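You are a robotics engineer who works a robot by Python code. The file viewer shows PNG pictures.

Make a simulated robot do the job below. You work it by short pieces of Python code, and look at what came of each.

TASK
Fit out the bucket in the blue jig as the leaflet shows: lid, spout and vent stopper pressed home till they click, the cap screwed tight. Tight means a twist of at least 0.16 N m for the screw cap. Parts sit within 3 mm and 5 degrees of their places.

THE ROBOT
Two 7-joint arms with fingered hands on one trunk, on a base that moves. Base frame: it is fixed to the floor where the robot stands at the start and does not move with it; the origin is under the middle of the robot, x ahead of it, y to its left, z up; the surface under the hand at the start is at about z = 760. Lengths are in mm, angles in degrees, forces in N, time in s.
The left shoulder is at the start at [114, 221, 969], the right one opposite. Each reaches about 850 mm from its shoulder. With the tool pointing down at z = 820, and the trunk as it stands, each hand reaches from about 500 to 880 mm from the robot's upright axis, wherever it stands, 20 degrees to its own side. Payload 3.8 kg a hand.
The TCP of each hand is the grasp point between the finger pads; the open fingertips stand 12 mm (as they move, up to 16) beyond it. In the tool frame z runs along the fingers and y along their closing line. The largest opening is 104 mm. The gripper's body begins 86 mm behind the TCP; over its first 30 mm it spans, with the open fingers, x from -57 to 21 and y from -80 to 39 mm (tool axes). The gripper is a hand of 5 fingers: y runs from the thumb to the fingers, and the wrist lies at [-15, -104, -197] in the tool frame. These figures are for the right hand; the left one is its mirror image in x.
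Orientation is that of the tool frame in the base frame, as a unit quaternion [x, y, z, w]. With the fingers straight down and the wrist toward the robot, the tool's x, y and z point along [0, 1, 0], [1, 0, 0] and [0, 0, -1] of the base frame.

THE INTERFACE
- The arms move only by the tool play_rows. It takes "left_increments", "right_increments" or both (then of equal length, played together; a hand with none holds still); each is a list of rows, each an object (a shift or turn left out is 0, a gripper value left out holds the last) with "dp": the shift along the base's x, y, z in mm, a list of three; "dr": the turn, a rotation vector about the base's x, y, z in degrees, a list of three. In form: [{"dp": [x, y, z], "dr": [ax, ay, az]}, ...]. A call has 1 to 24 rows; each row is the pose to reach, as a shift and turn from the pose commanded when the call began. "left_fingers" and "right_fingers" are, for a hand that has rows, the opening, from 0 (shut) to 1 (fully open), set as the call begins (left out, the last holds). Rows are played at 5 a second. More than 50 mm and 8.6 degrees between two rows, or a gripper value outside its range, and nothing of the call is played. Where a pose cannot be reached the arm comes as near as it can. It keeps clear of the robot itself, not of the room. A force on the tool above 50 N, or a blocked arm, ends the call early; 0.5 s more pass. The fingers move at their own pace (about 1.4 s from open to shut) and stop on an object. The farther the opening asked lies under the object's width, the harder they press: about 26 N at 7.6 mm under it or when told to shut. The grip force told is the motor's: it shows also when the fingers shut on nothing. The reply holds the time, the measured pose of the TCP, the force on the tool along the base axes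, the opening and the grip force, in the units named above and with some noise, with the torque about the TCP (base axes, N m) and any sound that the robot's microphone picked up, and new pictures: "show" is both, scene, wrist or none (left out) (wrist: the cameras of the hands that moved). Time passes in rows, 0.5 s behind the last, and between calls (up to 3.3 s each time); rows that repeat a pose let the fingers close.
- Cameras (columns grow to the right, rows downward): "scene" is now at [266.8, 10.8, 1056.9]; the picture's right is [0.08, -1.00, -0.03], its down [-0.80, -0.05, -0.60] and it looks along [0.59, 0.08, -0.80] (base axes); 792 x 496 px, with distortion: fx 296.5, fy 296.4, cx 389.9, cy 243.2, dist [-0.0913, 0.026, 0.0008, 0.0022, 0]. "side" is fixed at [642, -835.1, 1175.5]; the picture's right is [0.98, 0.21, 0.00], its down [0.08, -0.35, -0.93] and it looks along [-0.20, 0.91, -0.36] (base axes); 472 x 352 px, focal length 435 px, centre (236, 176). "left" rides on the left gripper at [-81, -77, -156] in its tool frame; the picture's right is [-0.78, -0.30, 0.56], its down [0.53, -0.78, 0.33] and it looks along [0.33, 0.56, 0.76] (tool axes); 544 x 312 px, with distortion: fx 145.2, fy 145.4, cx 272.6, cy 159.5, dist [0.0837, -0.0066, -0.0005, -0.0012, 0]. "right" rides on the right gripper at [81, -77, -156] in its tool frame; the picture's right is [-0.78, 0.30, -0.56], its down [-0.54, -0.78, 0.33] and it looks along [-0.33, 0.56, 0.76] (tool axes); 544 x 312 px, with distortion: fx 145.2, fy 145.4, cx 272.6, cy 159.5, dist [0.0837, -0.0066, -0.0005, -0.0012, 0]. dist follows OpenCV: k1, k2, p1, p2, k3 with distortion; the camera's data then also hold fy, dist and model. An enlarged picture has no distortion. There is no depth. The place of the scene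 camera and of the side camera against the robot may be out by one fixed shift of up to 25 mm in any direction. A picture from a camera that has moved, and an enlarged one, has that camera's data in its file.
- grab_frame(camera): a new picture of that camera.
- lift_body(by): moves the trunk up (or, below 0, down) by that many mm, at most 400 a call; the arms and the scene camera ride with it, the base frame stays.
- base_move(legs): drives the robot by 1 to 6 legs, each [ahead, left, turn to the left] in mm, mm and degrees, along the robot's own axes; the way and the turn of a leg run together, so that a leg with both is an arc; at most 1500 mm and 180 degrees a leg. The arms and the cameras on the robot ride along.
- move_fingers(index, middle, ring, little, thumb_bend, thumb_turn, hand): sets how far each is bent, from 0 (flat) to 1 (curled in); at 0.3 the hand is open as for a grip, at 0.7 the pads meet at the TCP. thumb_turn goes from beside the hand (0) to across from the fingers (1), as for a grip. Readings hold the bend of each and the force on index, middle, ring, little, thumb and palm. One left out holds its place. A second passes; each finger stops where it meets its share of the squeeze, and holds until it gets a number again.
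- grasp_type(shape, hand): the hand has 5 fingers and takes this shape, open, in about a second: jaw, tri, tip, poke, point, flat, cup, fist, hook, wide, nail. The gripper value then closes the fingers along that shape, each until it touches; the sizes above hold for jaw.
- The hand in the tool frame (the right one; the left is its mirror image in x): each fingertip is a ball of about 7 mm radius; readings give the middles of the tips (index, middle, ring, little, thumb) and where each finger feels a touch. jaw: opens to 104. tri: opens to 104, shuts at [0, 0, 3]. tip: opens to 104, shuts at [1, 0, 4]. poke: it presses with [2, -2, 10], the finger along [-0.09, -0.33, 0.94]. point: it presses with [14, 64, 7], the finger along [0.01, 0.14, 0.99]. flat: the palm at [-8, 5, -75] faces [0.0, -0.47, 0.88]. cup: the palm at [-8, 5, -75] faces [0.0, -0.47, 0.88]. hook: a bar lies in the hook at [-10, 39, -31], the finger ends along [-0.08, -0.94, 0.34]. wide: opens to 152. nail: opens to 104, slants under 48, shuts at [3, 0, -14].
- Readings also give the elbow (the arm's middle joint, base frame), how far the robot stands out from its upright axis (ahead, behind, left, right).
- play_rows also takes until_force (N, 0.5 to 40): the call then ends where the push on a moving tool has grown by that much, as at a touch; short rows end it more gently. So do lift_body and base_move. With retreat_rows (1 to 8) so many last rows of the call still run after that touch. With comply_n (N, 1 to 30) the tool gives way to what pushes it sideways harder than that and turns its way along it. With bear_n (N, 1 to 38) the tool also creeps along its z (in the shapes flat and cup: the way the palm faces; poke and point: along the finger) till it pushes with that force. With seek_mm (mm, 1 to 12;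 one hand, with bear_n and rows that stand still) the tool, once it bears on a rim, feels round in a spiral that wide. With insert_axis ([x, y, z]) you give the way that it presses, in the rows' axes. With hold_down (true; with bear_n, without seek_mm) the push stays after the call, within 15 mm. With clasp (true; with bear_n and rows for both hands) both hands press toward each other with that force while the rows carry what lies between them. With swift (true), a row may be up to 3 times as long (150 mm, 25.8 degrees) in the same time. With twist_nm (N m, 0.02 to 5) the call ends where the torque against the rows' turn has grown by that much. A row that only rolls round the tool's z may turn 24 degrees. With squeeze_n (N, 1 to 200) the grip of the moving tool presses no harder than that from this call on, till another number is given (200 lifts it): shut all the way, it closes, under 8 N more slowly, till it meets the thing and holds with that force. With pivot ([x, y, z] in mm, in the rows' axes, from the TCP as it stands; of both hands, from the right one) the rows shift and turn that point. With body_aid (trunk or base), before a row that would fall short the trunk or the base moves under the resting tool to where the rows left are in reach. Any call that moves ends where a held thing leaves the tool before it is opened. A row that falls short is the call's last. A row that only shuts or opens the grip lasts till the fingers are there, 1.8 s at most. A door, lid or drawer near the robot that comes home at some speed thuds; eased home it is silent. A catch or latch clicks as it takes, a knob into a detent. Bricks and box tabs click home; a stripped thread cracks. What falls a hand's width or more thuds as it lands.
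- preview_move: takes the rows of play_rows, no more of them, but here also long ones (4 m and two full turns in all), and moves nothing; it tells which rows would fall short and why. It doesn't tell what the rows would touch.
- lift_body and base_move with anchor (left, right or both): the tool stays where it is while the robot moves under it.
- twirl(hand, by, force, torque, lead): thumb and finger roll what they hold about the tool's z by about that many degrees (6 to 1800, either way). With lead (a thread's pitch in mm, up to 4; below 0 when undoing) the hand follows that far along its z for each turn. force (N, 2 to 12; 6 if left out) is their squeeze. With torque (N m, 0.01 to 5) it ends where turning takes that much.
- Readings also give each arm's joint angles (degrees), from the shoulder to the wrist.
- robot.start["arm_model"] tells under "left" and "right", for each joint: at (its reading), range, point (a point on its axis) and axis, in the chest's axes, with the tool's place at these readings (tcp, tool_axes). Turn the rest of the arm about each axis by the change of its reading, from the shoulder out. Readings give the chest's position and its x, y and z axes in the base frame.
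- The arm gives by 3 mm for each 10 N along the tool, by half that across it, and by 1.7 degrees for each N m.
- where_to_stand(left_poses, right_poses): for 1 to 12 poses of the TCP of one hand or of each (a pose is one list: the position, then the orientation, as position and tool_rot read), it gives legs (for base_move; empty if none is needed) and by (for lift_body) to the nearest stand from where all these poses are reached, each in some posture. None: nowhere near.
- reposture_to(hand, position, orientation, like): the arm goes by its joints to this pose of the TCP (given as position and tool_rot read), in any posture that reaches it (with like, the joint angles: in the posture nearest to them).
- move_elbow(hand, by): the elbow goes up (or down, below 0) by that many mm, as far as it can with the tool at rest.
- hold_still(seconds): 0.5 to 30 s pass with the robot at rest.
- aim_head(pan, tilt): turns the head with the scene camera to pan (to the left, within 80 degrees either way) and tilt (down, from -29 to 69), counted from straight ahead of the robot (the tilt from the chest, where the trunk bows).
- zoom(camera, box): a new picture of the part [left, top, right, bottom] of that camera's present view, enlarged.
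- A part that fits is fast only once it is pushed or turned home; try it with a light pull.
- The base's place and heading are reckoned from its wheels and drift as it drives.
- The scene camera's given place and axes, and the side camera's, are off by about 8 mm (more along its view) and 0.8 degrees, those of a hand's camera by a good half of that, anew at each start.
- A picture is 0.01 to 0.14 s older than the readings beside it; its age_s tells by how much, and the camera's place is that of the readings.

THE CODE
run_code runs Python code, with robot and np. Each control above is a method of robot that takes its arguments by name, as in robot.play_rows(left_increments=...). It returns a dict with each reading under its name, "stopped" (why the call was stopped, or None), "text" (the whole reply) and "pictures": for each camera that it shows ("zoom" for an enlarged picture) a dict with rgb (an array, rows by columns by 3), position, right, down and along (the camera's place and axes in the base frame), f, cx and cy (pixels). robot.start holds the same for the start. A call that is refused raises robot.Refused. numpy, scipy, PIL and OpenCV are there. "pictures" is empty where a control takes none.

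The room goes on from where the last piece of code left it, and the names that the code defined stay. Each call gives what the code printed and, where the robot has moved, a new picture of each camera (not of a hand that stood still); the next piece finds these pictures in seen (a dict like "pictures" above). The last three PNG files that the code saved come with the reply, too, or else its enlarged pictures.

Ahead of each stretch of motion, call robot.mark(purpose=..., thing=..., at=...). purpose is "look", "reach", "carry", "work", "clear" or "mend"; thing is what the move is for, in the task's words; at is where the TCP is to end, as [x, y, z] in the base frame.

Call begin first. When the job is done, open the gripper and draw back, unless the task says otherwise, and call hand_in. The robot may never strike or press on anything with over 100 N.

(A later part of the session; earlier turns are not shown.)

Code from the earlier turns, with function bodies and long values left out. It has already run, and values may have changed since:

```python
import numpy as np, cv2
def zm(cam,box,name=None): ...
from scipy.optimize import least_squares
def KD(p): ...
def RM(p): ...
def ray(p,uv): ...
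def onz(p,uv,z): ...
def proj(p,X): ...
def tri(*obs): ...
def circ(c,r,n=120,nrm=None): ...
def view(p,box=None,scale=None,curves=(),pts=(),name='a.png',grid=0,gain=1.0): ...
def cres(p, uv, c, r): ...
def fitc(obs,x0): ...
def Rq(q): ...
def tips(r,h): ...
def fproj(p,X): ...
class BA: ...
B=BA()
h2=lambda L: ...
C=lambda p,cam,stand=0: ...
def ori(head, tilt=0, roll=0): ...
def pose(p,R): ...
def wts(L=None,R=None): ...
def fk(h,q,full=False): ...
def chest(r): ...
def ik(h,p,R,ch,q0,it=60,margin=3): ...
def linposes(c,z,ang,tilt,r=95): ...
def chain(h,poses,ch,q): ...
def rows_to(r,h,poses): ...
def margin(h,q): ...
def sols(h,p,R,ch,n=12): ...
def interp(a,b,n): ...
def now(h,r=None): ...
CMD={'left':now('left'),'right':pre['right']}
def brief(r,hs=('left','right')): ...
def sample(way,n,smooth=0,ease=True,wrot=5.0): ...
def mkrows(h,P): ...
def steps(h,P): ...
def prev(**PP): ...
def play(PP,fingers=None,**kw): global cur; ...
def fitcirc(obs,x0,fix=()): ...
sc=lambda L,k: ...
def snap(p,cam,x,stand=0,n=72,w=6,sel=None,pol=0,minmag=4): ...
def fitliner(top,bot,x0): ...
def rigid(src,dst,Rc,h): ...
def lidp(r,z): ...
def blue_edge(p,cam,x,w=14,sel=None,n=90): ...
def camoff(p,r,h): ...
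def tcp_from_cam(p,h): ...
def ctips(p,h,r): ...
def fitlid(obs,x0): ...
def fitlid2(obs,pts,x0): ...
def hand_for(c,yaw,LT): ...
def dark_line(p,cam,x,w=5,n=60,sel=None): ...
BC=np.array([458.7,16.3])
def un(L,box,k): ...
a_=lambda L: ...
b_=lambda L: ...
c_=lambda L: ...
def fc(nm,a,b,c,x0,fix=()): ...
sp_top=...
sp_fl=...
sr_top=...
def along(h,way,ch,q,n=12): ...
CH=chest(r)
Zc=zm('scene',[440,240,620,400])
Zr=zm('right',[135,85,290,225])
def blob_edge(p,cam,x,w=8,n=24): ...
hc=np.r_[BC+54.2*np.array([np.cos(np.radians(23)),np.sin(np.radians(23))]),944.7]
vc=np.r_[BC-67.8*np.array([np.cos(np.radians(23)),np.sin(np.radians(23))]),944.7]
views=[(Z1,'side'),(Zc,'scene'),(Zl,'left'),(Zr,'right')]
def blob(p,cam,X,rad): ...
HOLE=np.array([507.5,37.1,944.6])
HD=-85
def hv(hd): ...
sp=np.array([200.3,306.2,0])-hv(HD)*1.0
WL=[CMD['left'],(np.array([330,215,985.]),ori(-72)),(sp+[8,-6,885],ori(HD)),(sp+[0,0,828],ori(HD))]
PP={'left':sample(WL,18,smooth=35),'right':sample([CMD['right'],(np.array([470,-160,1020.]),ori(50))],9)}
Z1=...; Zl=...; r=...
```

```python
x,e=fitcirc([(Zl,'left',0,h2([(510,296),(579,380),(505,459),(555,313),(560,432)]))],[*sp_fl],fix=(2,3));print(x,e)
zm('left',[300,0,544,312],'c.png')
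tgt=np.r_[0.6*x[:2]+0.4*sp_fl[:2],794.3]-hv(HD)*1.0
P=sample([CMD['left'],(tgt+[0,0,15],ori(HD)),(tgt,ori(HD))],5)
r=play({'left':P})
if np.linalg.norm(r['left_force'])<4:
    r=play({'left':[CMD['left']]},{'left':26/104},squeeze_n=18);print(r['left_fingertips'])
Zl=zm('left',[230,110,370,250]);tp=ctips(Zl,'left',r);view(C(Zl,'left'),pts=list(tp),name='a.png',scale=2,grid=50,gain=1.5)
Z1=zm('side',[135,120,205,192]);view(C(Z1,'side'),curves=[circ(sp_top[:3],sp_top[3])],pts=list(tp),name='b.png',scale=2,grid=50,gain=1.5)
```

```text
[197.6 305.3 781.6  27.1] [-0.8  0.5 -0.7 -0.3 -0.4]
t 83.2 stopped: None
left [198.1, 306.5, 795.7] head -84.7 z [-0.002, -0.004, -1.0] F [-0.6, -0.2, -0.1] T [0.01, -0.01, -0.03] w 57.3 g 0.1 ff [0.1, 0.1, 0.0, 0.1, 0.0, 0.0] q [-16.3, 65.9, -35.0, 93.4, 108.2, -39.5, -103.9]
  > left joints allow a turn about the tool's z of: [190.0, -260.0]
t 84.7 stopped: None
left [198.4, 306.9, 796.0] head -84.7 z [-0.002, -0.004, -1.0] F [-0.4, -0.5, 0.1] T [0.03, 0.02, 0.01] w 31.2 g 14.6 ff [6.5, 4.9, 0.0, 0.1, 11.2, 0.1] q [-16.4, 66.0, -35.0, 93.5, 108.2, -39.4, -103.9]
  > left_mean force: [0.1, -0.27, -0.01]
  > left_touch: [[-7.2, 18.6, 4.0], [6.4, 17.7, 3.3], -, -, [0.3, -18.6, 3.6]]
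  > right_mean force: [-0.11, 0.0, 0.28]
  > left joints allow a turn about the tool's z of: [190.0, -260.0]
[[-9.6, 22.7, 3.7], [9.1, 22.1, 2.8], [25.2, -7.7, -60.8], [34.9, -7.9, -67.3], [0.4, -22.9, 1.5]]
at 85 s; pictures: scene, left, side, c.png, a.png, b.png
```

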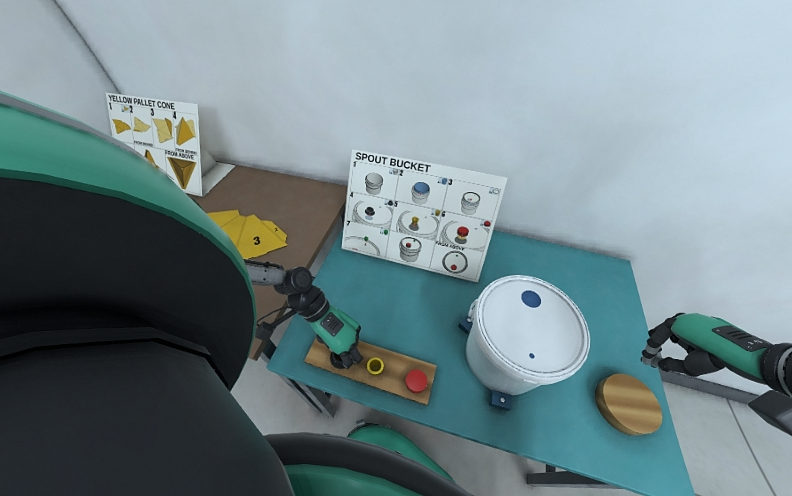

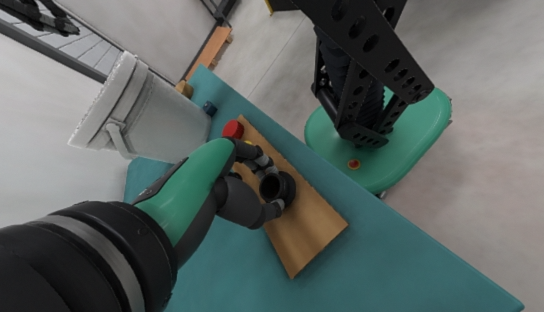

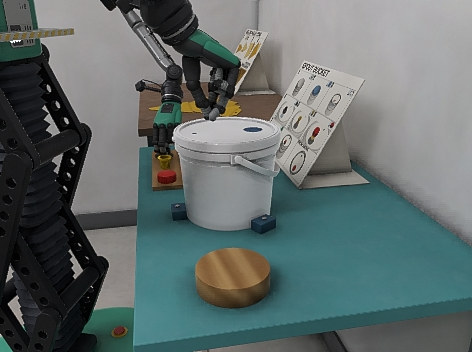

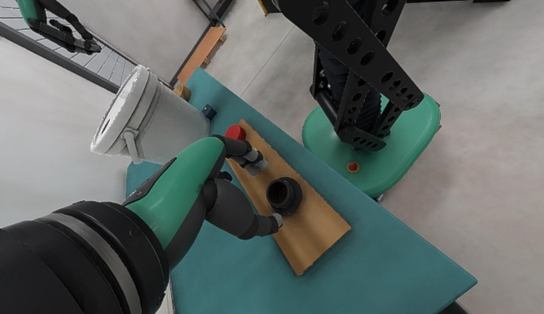

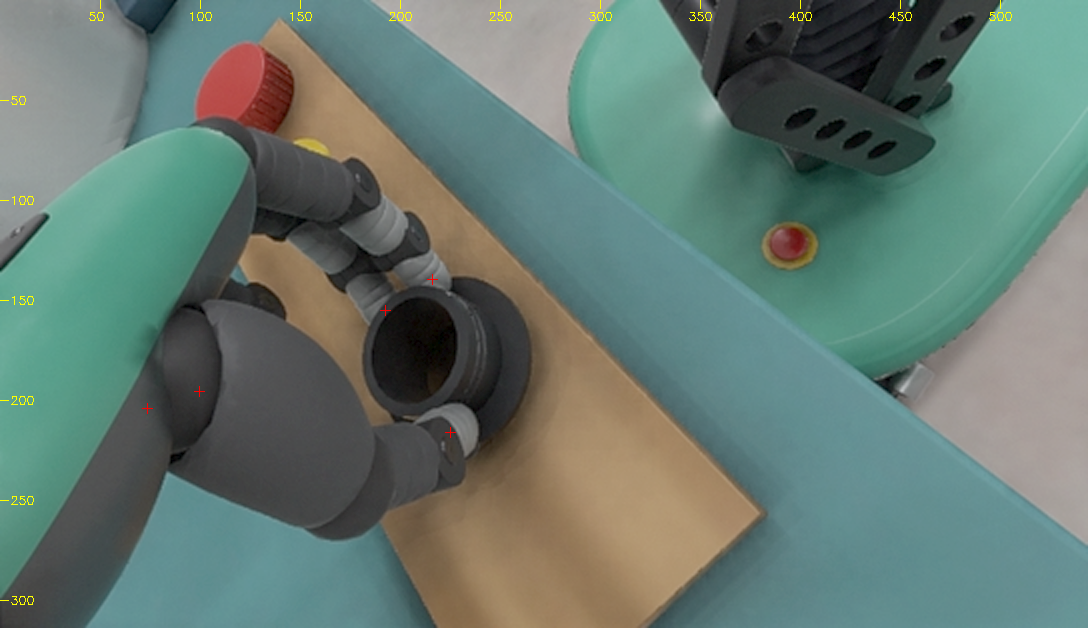

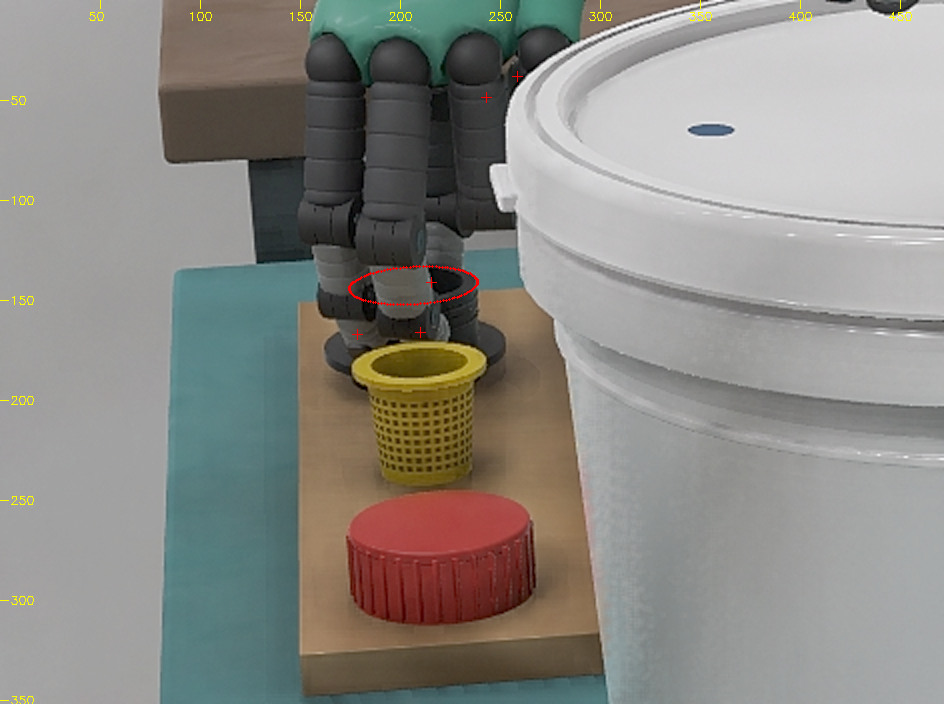

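```python
p0,R0_=tcp_from_cam(Zl,'left');print(p0,CMD['left'][0]);CMD['left']=(p0,CMD['left'][1])
H2=-70
WL=[CMD['left'],(p0+[2,-2,70],ori(HD)),(np.array([300,225,992.]),ori(-80)),(np.array([480,62,997.]),ori(H2)),(np.r_[HOLE[:2],976]-hv(H2)*.5,ori(H2))]
P=sample(WL,20,smooth=30)
robot.mark(purpose="carry", thing="spout", at=[507.5,37,960])
if prev(left=P):
    r=play({'left':P});print(r['left_fingertips'])
    Zl=zm('left',[240,130,340,230]);view(C(Zl,'left'),curves=[circ(HOLE,20)],name='a.png',scale=2,grid=50,gain=1.3)
    Z1=zm('side',[222,85,292,145]);view(C(Z1,'side'),curves=[circ(HOLE,20)],name='b.png',scale=2,grid=50,gain=1.3)
    Zr=zm('right',[205,60,275,125]);view(C(Zr,'right'),curves=[circ(HOLE,20)],name='c.png',scale=2,grid=50,gain=1.3)
```

```text
[198.5 306.5 796.5] [198.6 306.7 794.3]
{'left': (20, (np.float64(33.7), np.float64(1.4)))} every row is in reach
t 89.4 stopped: None
left [507.9, 38.7, 975.3] head -70.0 z [0.005, -0.007, -1.0] F [-0.4, -0.9, -0.1] T [-0.01, 0.03, 0.05] w 30.4 g 14.2 ff [7.5, 5.9, 0.0, 0.0, 12.2, 0.0] q [39.6, 22.4, -46.0, 77.1, 64.6, -63.8, -40.3]
  > left_touch: [[-6.1, 17.0, 3.5], [6.7, 17.0, 2.5], -, -, [0.4, -19.2, 2.4]]
  > left joints allow a turn about the tool's z of: [60.0, -160.0]
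[[-8.9, 20.6, 3.2], [9.2, 21.2, 2.9], [25.0, -5.3, -65.1], [37.1, -5.6, -70.3], [1.2, -24.1, 2.3]]
at 89 s; pictures: scene, left, side, a.png, b.png, c.png
```

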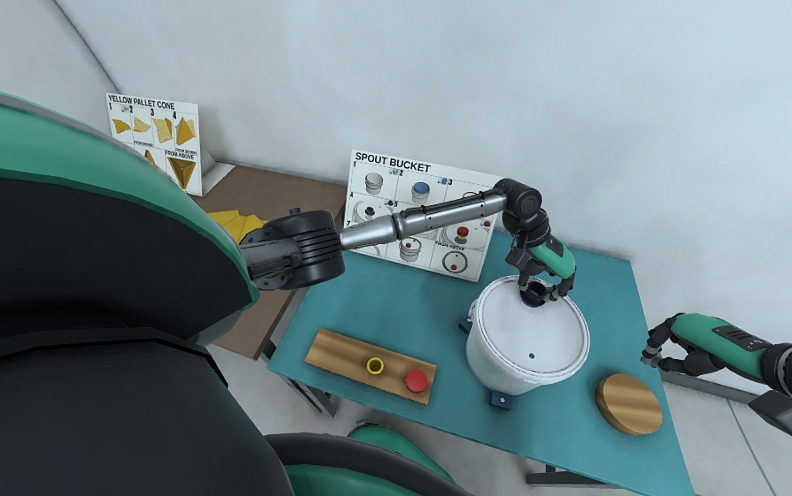

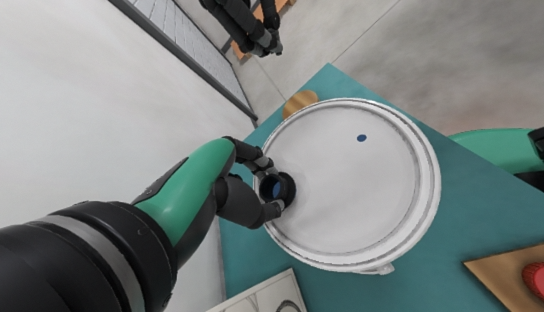

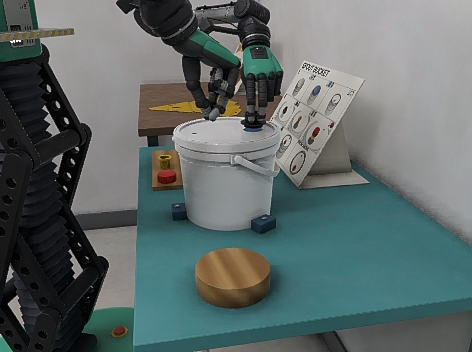

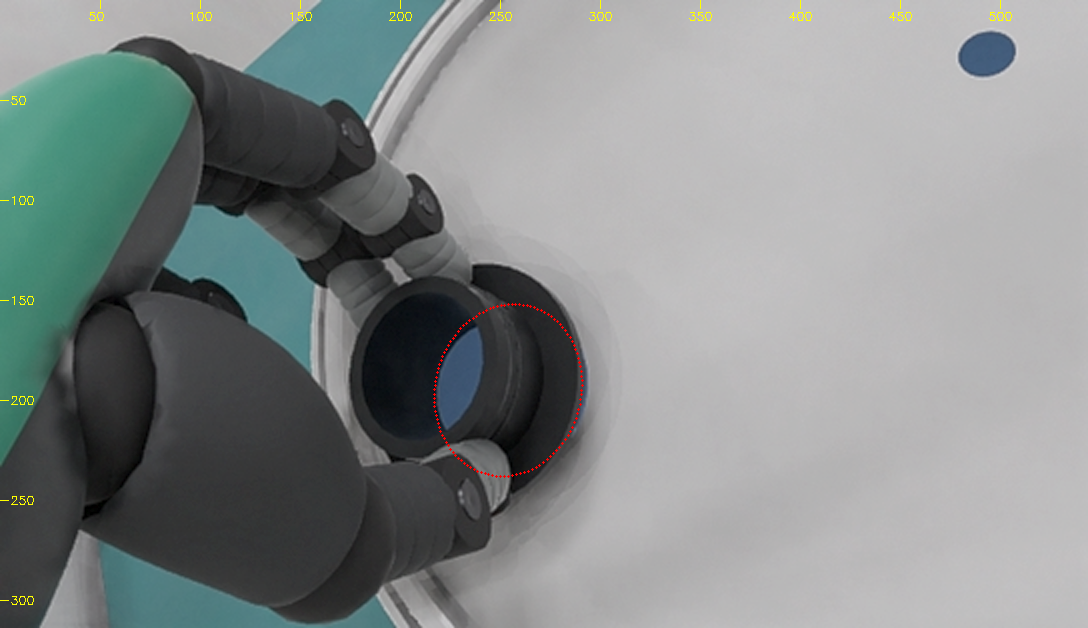

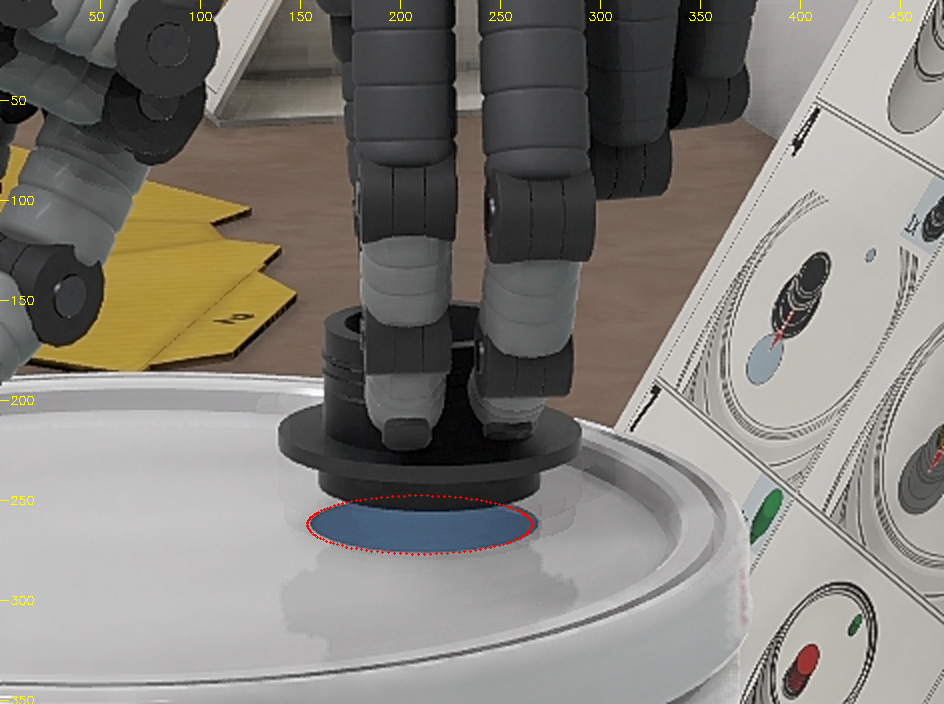

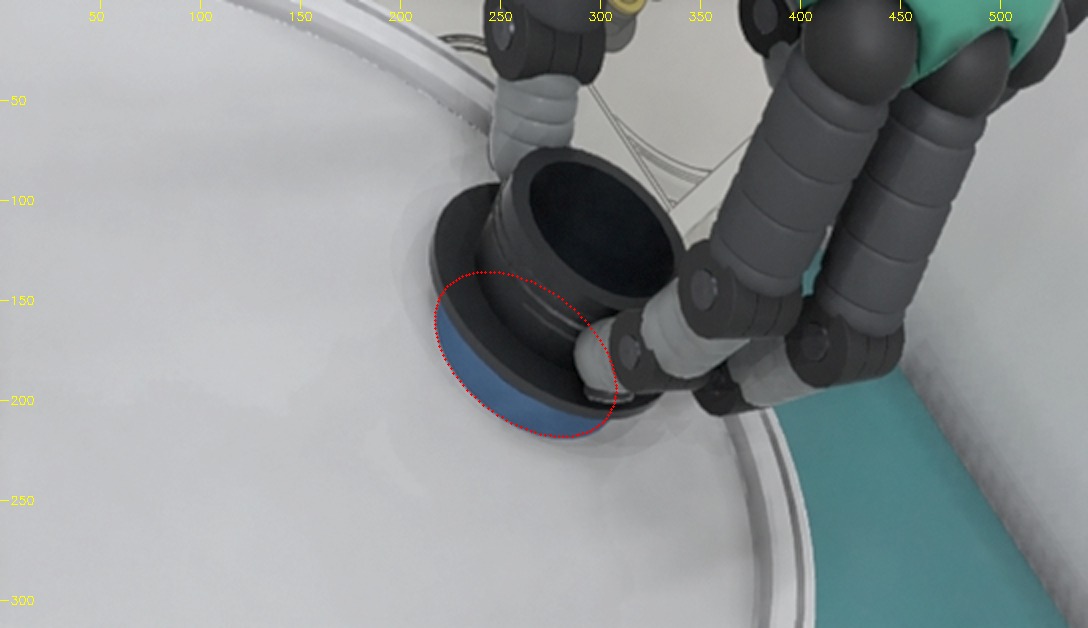

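```python
def fitaxis(obs,x0,fixn=False):
    """x: top centre, normal xy; obs (pic,cam,(dz,r),uv)"""
    def f(x):
        n=np.array([x[3],x[4],1.]);n/=np.linalg.norm(n)
        return np.concatenate([B.one(('c',p,c,0,np.r_[x[:3]+n*dz,r,n],np.array(uv,float).reshape(-1,2),1,''),B.v) for p,c,(dz,r),uv in obs]+[x[3:5]*(1000 if fixn else 5)])
    s=least_squares(f,x0,jac='3-point',x_scale=[1,1,1,.02,.02],loss='soft_l1');n=np.array([s.x[3],s.x[4],1.]);n/=np.linalg.norm(n)
    print('top',s.x[:3],'n',np.round(n,3).tolist(),s.fun);return s.x[:3],n
hx,e=fitcirc([(Z1,'side',0,h2([(309,524),(540,523),(425,552),(350,546),(500,545)])),(Zr,'right',0,h2([(436,330),(470,391),(560,438),(600,426),(510,422)]))],[*HOLE,20],fix=(3,));print('hole',hx,e)
tp_,n=fitaxis([(Zr,'right',(0,15.3),h2([(560,161),(530,195),(570,268),(625,297),(674,262),(630,190)])),(Zr,'right',(-19.7,27.1),h2([(490,184),(440,215)])),(Zr,'right',(-22.3,27.1),h2([(430,265),(470,343),(540,398),(610,418)])),
 (Z1,'side',(-19.7,27.1),h2([(278,434),(582,430),(310,408),(555,409)])),(Z1,'side',(-22.3,27.1),h2([(430,482),(330,472),(530,470)])),(Z1,'side',(-28,19.2),h2([(430,511),(360,505),(500,503)])),(Z1,'side',(0,18.8),h2([(324,322),(455,301),(350,307)])),
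 (Zl,'left',(0,15.3),h2([(430,293),(363,370),(415,439),(483,355)])),(Zl,'left',(-19.7,27.1),h2([(490,264),(545,292)]))],[508,38,980,0,0])
bot=tp_-28*n;print('bottom',bot,'offset',bot-hx[:3],'tcp',tcp_from_cam(Zl,'left')[0])
```

```text
hole [508.1  37.  944.7  20. ] [-0.6 -2.4  0.7  0.2  0.2 -1.3 -0.5 -0.7  0.4 -0.5]
top [508.9  38.3 980.7] n [-0.006, 0.0, 1.0] [ 0.4  0.5 -0.4 -1.   1.1  2.   0.2  0.1  0.8  2.4  2.6  1.7  1.   0.1 -1.4 -1.3  1.7  2.4  2.8 -2.6 -2.5 -2.   0.7  0.4 -0.4  0.1  5.5  0.4 -4.9
  0.1 -0.9 -0.   0. ]
bottom [509.1  38.3 952.7] offset [0.9 1.2 8. ] tcp [507.1  38.5 974.3]
at 89 s; pictures: none, as the robot has not moved
```

```python
p,R=CMD['left'];o=np.array([-0.9,-1.2,0])
P=[(p+o+[0,0,-z],R) for z in(2,4.5,6.5,8,9.5,11,12.5,14,15.5,17)]
r=play({'left':P},until_force=5);print(r['left_fingertips'])
Z1=zm('side',[222,85,292,145]);view(C(Z1,'side'),curves=[circ(HOLE,20)],name='b.png',scale=2,grid=50,gain=1.3)
```

```text
t 91.3 stopped: stopped in row 7 (left hand): the force on the tool changed by as much as was asked; the commanded pose now lies on the row's line, as far along as the tool got
left [507.3, 38.1, 969.7] head -70.0 z [0.005, -0.003, -1.0] F [-0.3, 0.5, 2.0] T [0.0, 0.02, -0.02] w 29.9 g 15.1 ff [7.8, 6.5, 0.1, 0.0, 14.6, 0.1] q [39.2, 22.0, -46.2, 76.3, 64.3, -63.1, -40.8]
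  > left_touch: [[-7.5, 17.1, 4.1], [7.3, 17.7, 3.2], -, -, [1.2, -18.4, 3.0]]
  > left joints allow a turn about the tool's z of: [60.0, -150.0]
  > stopped in row 7 (left hand): the force on the tool changed by as much as was asked; the commanded pose now lies on the row's line, as far along as the tool got
[[-8.9, 20.6, 3.2], [9.2, 21.2, 2.9], [25.0, -5.3, -65.1], [37.1, -5.6, -70.3], [0.8, -23.3, 2.9]]
at 91 s; pictures: scene, left, side, b.png
```

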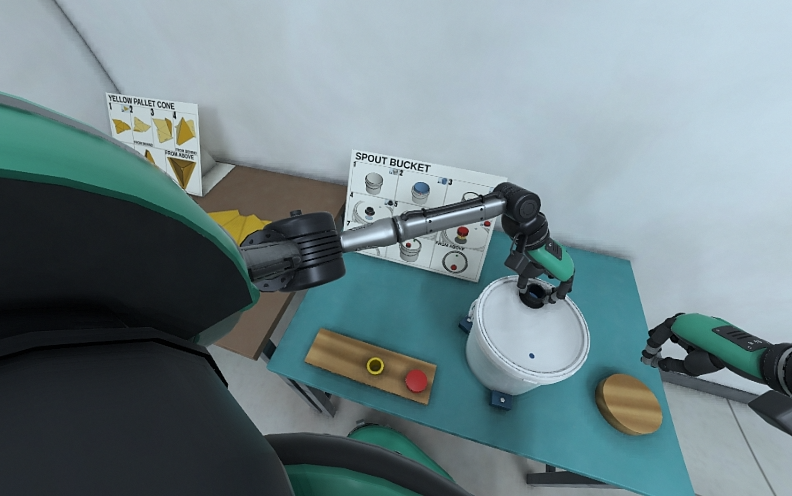

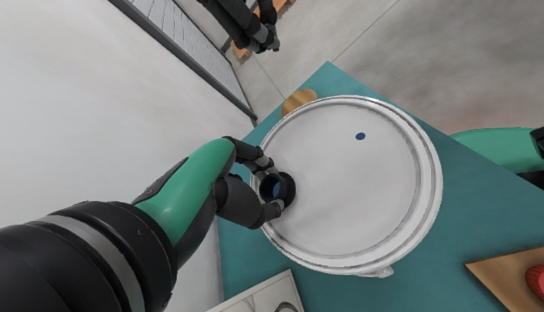

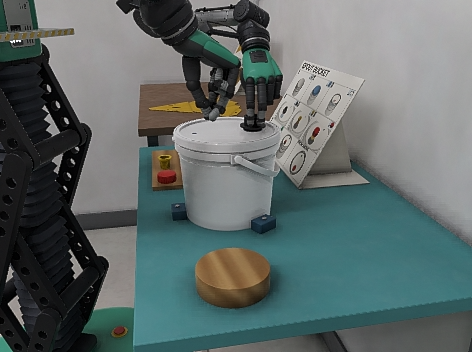

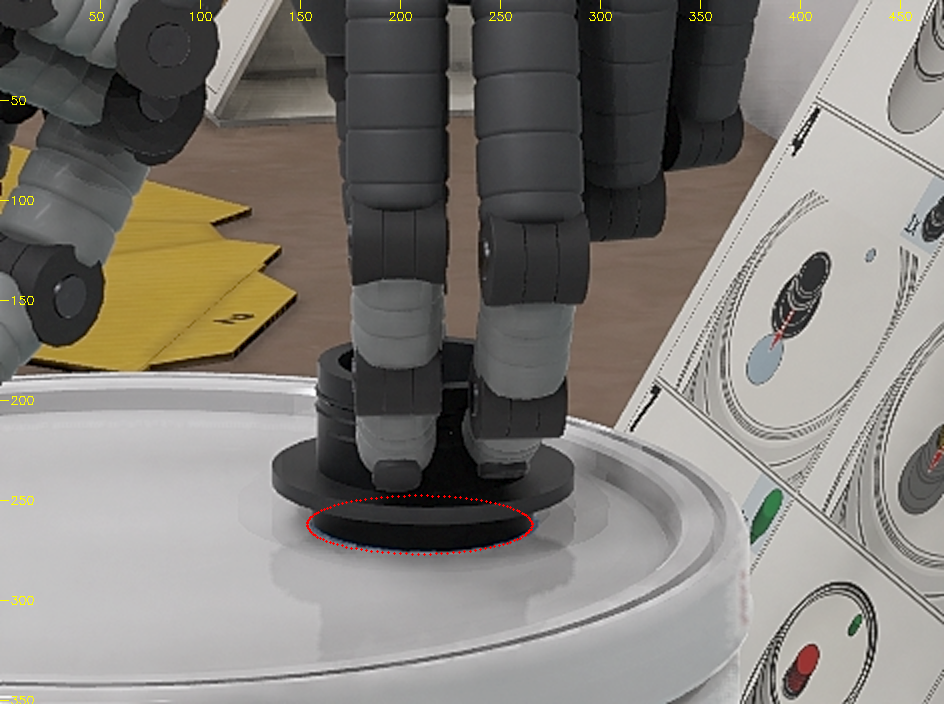

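```python
Zr=zm('right',[205,60,275,125]);view(C(Zr,'right'),[180,60,380,240],curves=[circ(HOLE,20)],name='a.png',scale=4,grid=20,gain=1.5)
Zc=zm('scene',[505,270,565,320]);view(C(Zc,'scene'),curves=[circ(HOLE,20)],name='b.png',scale=1.3,grid=50,gain=1.5)
view(Z1,[120,200,300,300],name='c.png',scale=5,gain=1.5)
```

```text
at 91 s; pictures: a.png, b.png, c.png
```

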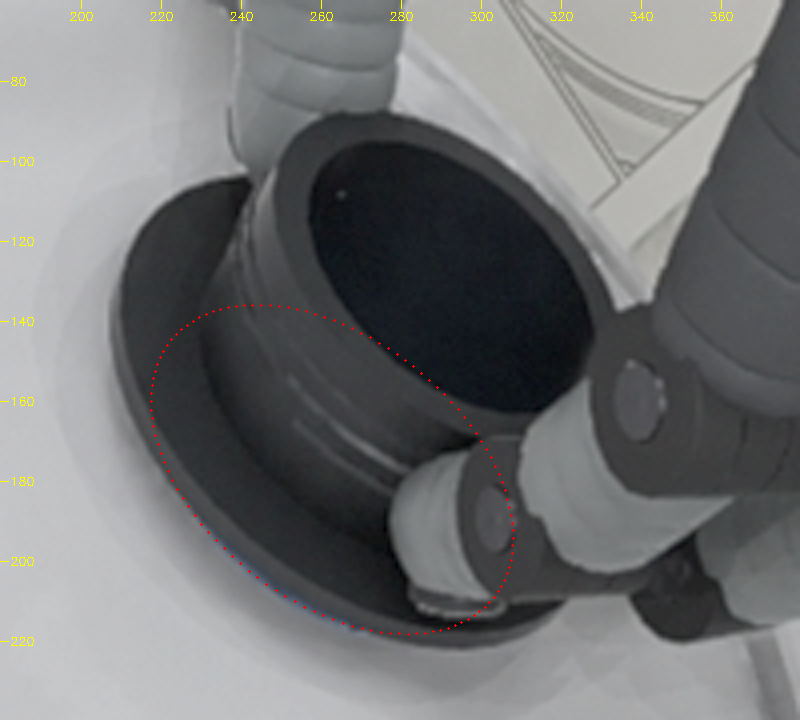

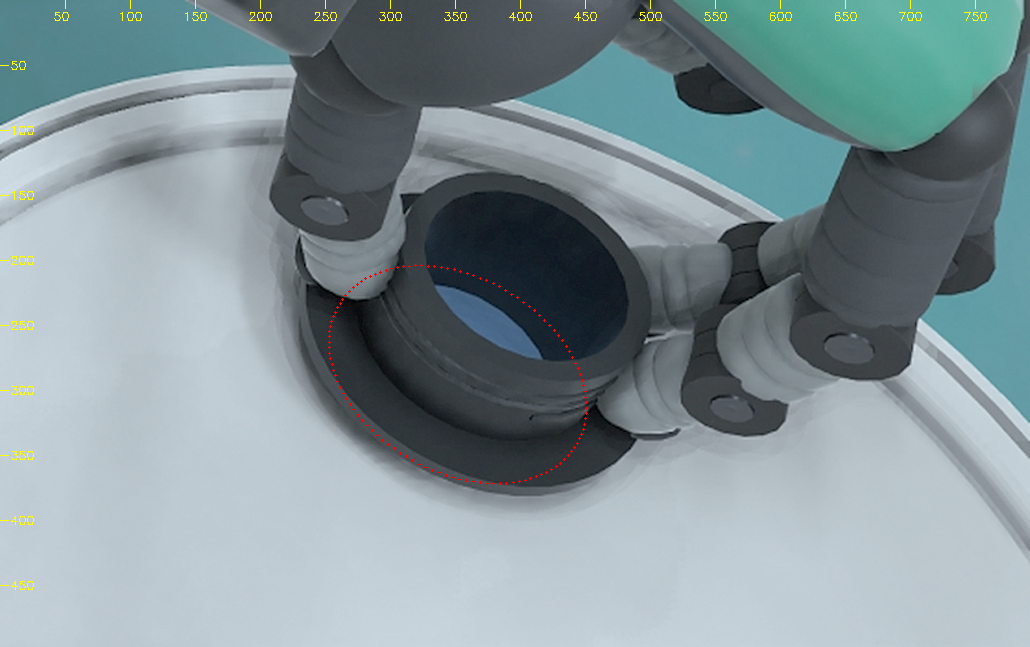

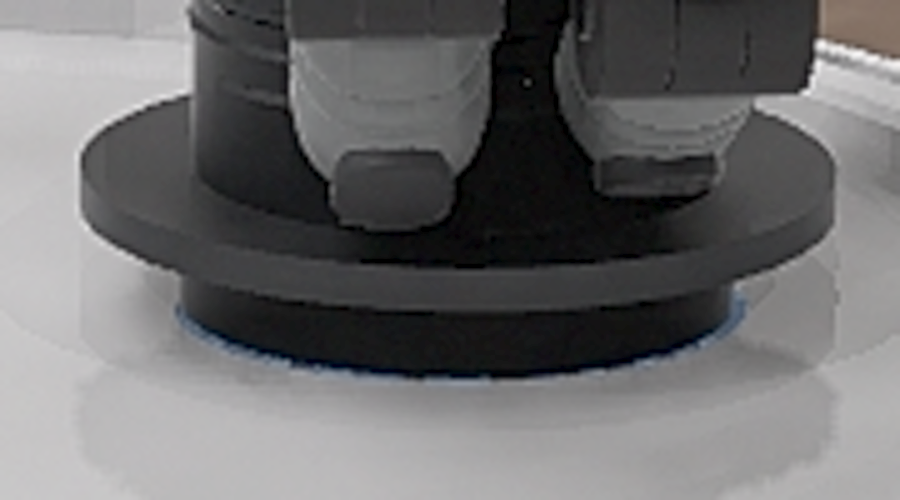

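```python
robot.mark(purpose="work", thing="spout", at=[507.5,37,960])
r=play({'left':[CMD['left']]*3},bear_n=30,seek_mm=2);print(r['left_fingertips'])
Z1=zm('side',[222,85,292,145]);view(C(Z1,'side'),curves=[circ(HOLE,20)],name='b.png',scale=2,grid=50,gain=1.3)
```

```text
t 95.0 stopped: stopped in row 3 (left hand): it sank and bears again, or is held from two sides; the commanded pose is now the measured one
left [512.0, 36.3, 960.6] head -69.7 z [0.011, -0.016, -1.0] F [-3.4, 1.0, 5.7] T [-0.01, 0.06, -0.01] w 29.8 g 17.8 ff [9.6, 7.2, 0.0, 0.1, 17.6, 0.0] q [38.9, 21.2, -45.9, 74.6, 64.6, -61.8, -42.4]
  > left_mean force: [-0.6, 0.6, 7.47]
  > left_touch: [[-7.1, 17.2, 5.0], [6.8, 15.9, 3.1], -, -, [0.3, -19.9, 3.1]]
  > right_mean force: [0.16, 0.07, 0.07]
  > left joints allow a turn about the tool's z of: [50.0, -150.0]
  > the left tool went since the first touch: [3.5, -0.8, -6.3]
  > heard: snap
  > stopped in row 3 (left hand): it sank and bears again, or is held from two sides; the commanded pose is now the measured one
[[-9.0, 20.4, 4.2], [8.6, 19.9, 2.7], [25.0, -5.3, -65.1], [37.1, -5.6, -70.3], [-0.2, -23.8, 1.7]]
at 95 s; pictures: scene, left, side, b.png
```

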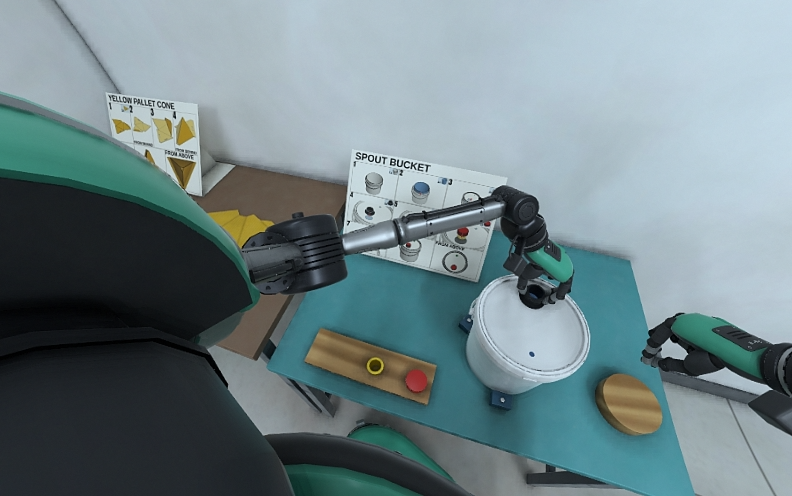

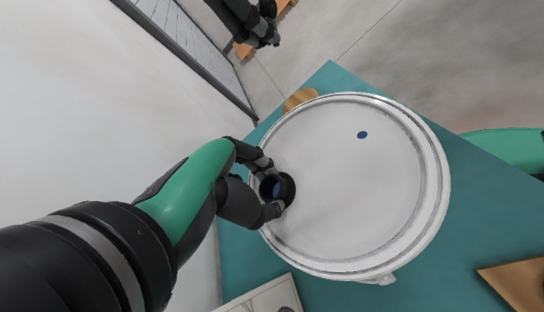

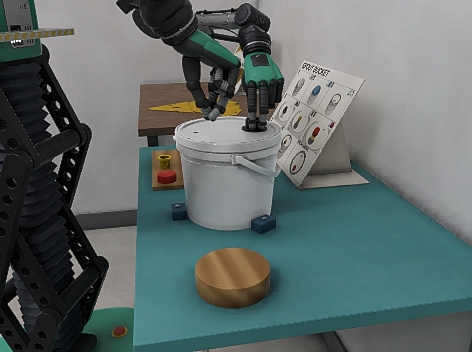

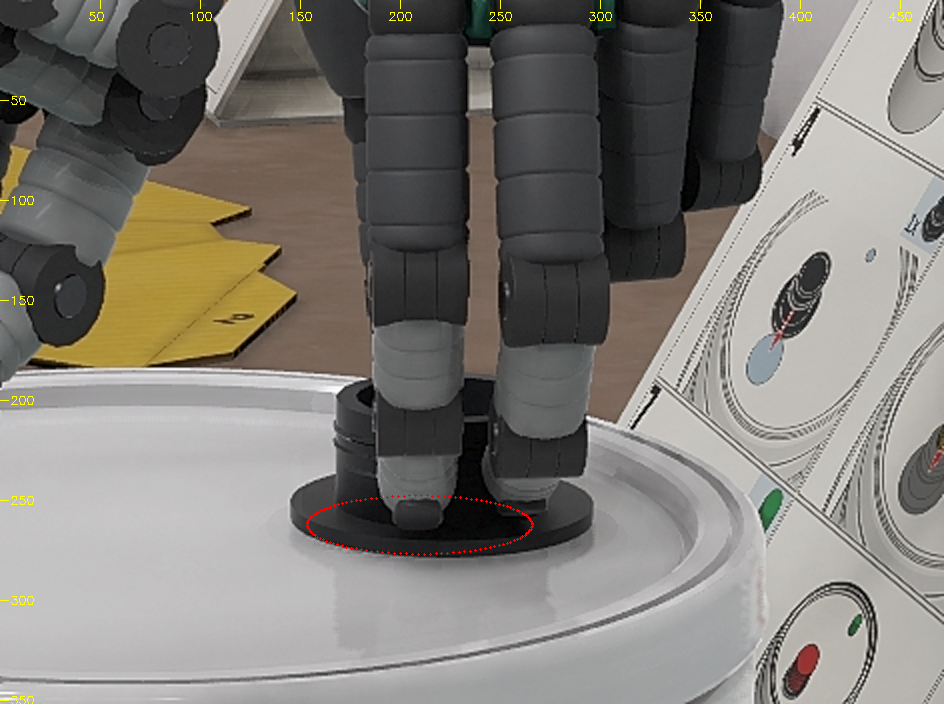

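```python
p,R=CMD['left'];o=np.array([-3.6,0.8,0])
r=play({'left':[(p+o*.5,R),(p+o+[0,0,.7],R),(p+o+[0,0,1.5],R),(p+o+[0,0,2.5],R),(p+o+[0,0,3.2],R),(p+o+[0,0,3.2],R),(p+o+[0,0,3.2],R)]});print(r['left_fingertips'])
Z1=zm('side',[222,85,292,145]);view(C(Z1,'side'),curves=[circ(HOLE,20)],name='b.png',scale=2,grid=50,gain=1.3)
Z2=zm('side',[165,105,290,240]);view(C(Z2,'side'),curves=[circ([*BC,949.5],104.6)],name='a.png',scale=2,grid=50)
```

```text
t 96.8 stopped: None
left [507.4, 36.5, 962.2] head -69.7 z [0.011, -0.016, -1.0] F [0.7, 0.6, 0.9] T [-0.01, -0.03, 0.0] w 29.5 g 12.1 ff [6.8, 6.4, 0.0, 0.0, 11.9, 0.1] q [38.3, 21.8, -45.9, 75.9, 64.3, -61.9, -41.7]
  > left_mean force: [1.3, 1.42, 1.34]
  > left_touch: [[-6.1, 17.3, 3.8], [6.4, 16.6, 3.1], -, -, [0.8, -19.0, 3.1]]
  > right_mean force: [0.29, -0.04, -0.2]
  > left joints allow a turn about the tool's z of: [60.0, -150.0]
[[-9.0, 21.1, 4.6], [8.2, 21.2, 3.2], [25.0, -5.3, -65.1], [37.1, -5.6, -70.3], [0.4, -24.1, 3.3]]
at 97 s; pictures: scene, left, side, b.png, a.png
```

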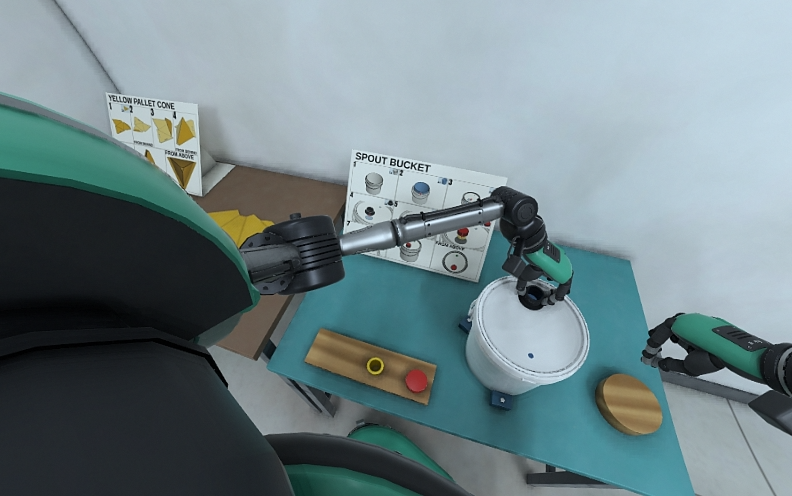

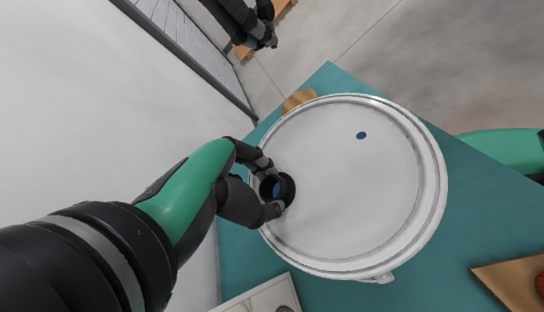

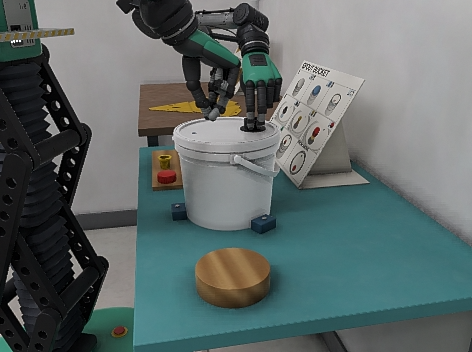

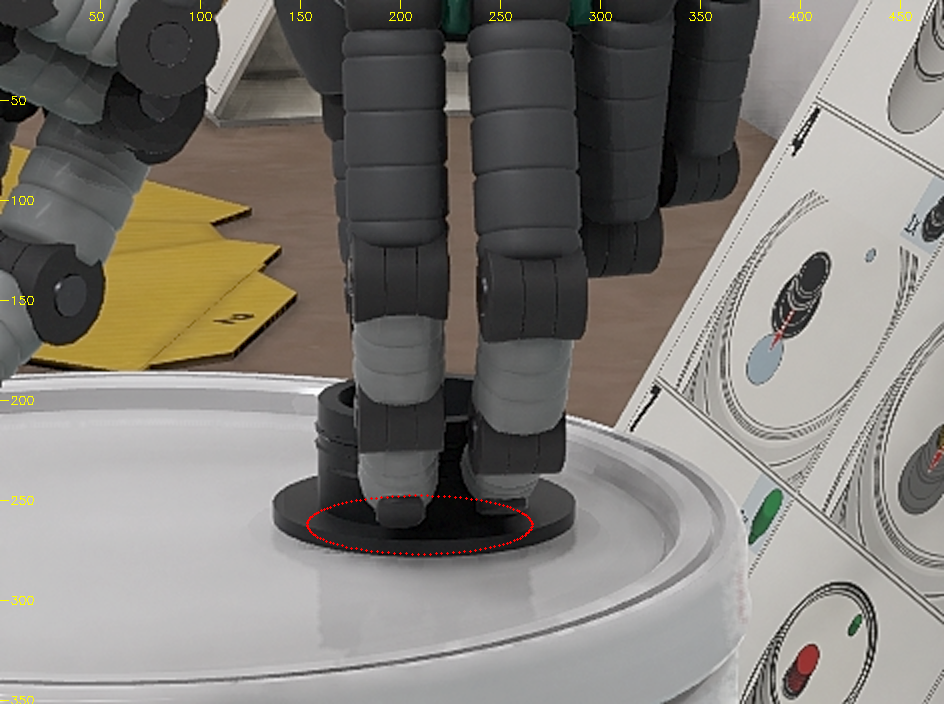

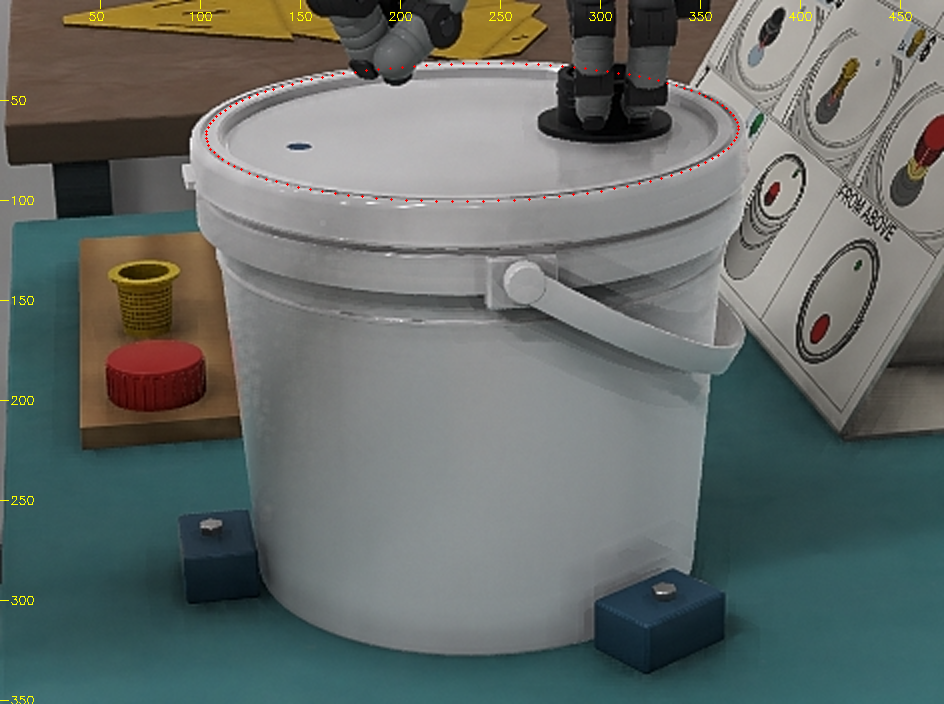

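```python
p,R=CMD['left']
r=play({'left':[(p+[0,0,1.2],R),(p+[0,0,2.3],R),(p+[0,0,2.3],R),(p+[0,0,2.3],R)]})
Z1=zm('side',[222,85,292,145]);view(C(Z1,'side'),curves=[circ(HOLE,20)],name='b.png',scale=2,grid=50,gain=1.3)
```

```text
t 97.6 stopped: None
left [506.9, 37.3, 962.9] head -69.7 z [0.009, -0.015, -1.0] F [1.0, -0.2, -2.2] T [-0.01, 0.0, -0.08] w 29.5 g 11.6 ff [6.9, 5.7, 0.0, 0.1, 10.9, 0.0] q [38.4, 21.8, -45.9, 76.0, 64.4, -62.1, -41.6]
  > left_mean force: [-0.04, 0.39, -1.81]
  > left_touch: [[-6.2, 17.4, 4.1], [7.0, 17.5, 3.6], -, -, [0.7, -18.9, 2.9]]
  > right_mean force: [-0.06, -0.2, -0.01]
  > left joints allow a turn about the tool's z of: [60.0, -150.0]
at 98 s; pictures: scene, side, b.png
```

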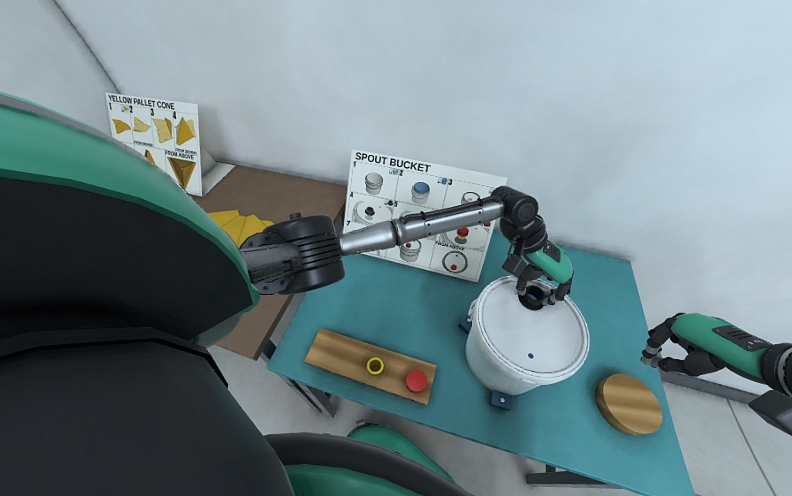

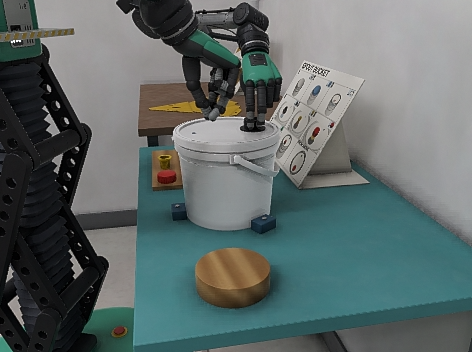

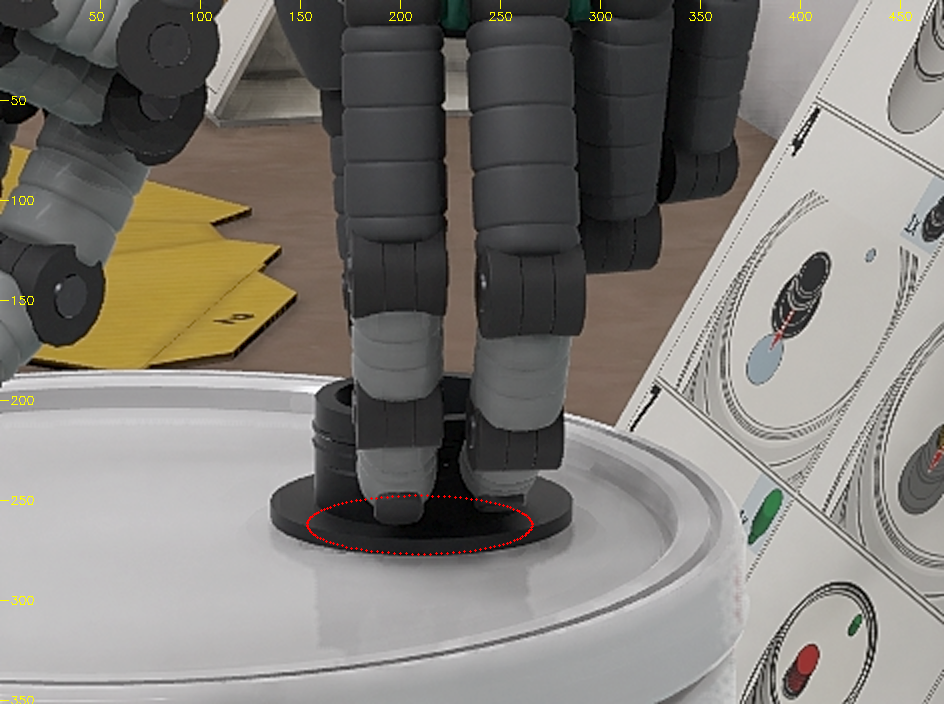

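```python
p,R=CMD['left']
robot.mark(purpose="clear", thing="spout", at=[505,40,995])
r=play({'left':[(p+[0,0,-1.5],R),(p+[0,0,-1.5],R),(p+[0,0,6],R),(p+[0,0,18],R)]},{'left':54/104})
CMD['left']=(CMD['left'][0]+[-1.2,0,-3.0],CMD['left'][1])
sr=np.array([231.6,228.0,0])-hv(HD)*0.5
WL=[CMD['left'],(np.array([490,55,1000.]),ori(-71)),(np.array([320,175,992.]),ori(-80)),(sr+[8,-4,900],ori(HD)),(sr+[0,0,830],ori(HD))]
P=sample(WL,19,smooth=28)
robot.mark(purpose="reach", thing="strainer", at=[232,228,798.5])
if prev(left=P):
    r=play({'left':P});print(r['left_fingertips'])
    Zl=zm('left',[240,130,340,230]);tp=ctips(Zl,'left',r);print(tcp_from_cam(Zl,'left')[0],CMD['left'][0])
    view(C(Zl,'left'),curves=[circ(sr_top[:3],sr_top[3])],pts=list(tp),name='a.png',scale=2,grid=50)
    Z1=zm('side',[222,95,292,155]);view(C(Z1,'side'),curves=[circ(HOLE,20)],name='b.png',scale=2,grid=50,gain=1.4)
    Zr=zm('right',[205,60,275,125]);view(C(Zr,'right'),curves=[circ(HOLE,20)],name='c.png',scale=2,grid=50,gain=1.4)
```

```text
t 98.9 stopped: None
left [508.9, 37.8, 981.5] head -69.8 z [0.012, -0.012, -1.0] F [-0.5, -0.2, 0.3] T [0.02, 0.0, 0.01] w 52.4 g 0.0 ff [0.1, 0.0, 0.0, 0.0, 0.1, 0.0] q [39.3, 22.6, -45.4, 78.3, 64.4, -64.0, -39.8]
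  > left joints allow a turn about the tool's z of: [60.0, -150.0]
{'left': (19, (np.float64(29.4), np.float64(1.3)))} every row is in reach
t 103.1 stopped: None
left [230.7, 228.6, 832.4] head -85.0 z [0.002, 0.002, -1.0] F [0.4, -0.3, -0.4] T [0.01, 0.02, 0.0] w 54.5 g 0.1 ff [0.0, 0.0, 0.0, 0.0, 0.0, 0.0] q [-10.8, 61.9, -35.9, 104.4, 88.0, -41.5, -79.6]
  > left joints allow a turn about the tool's z of: [200.0, -100.0]
[[-9.3, 35.0, 3.5], [8.9, 34.2, 4.0], [25.0, -6.6, -55.8], [36.0, -8.7, -60.6], [-0.2, -35.4, 2.3]]
[230.7 228.7 832. ] [231.6 228.5 830. ]
at 103 s; pictures: scene, left, side, a.png, b.png, c.png
```

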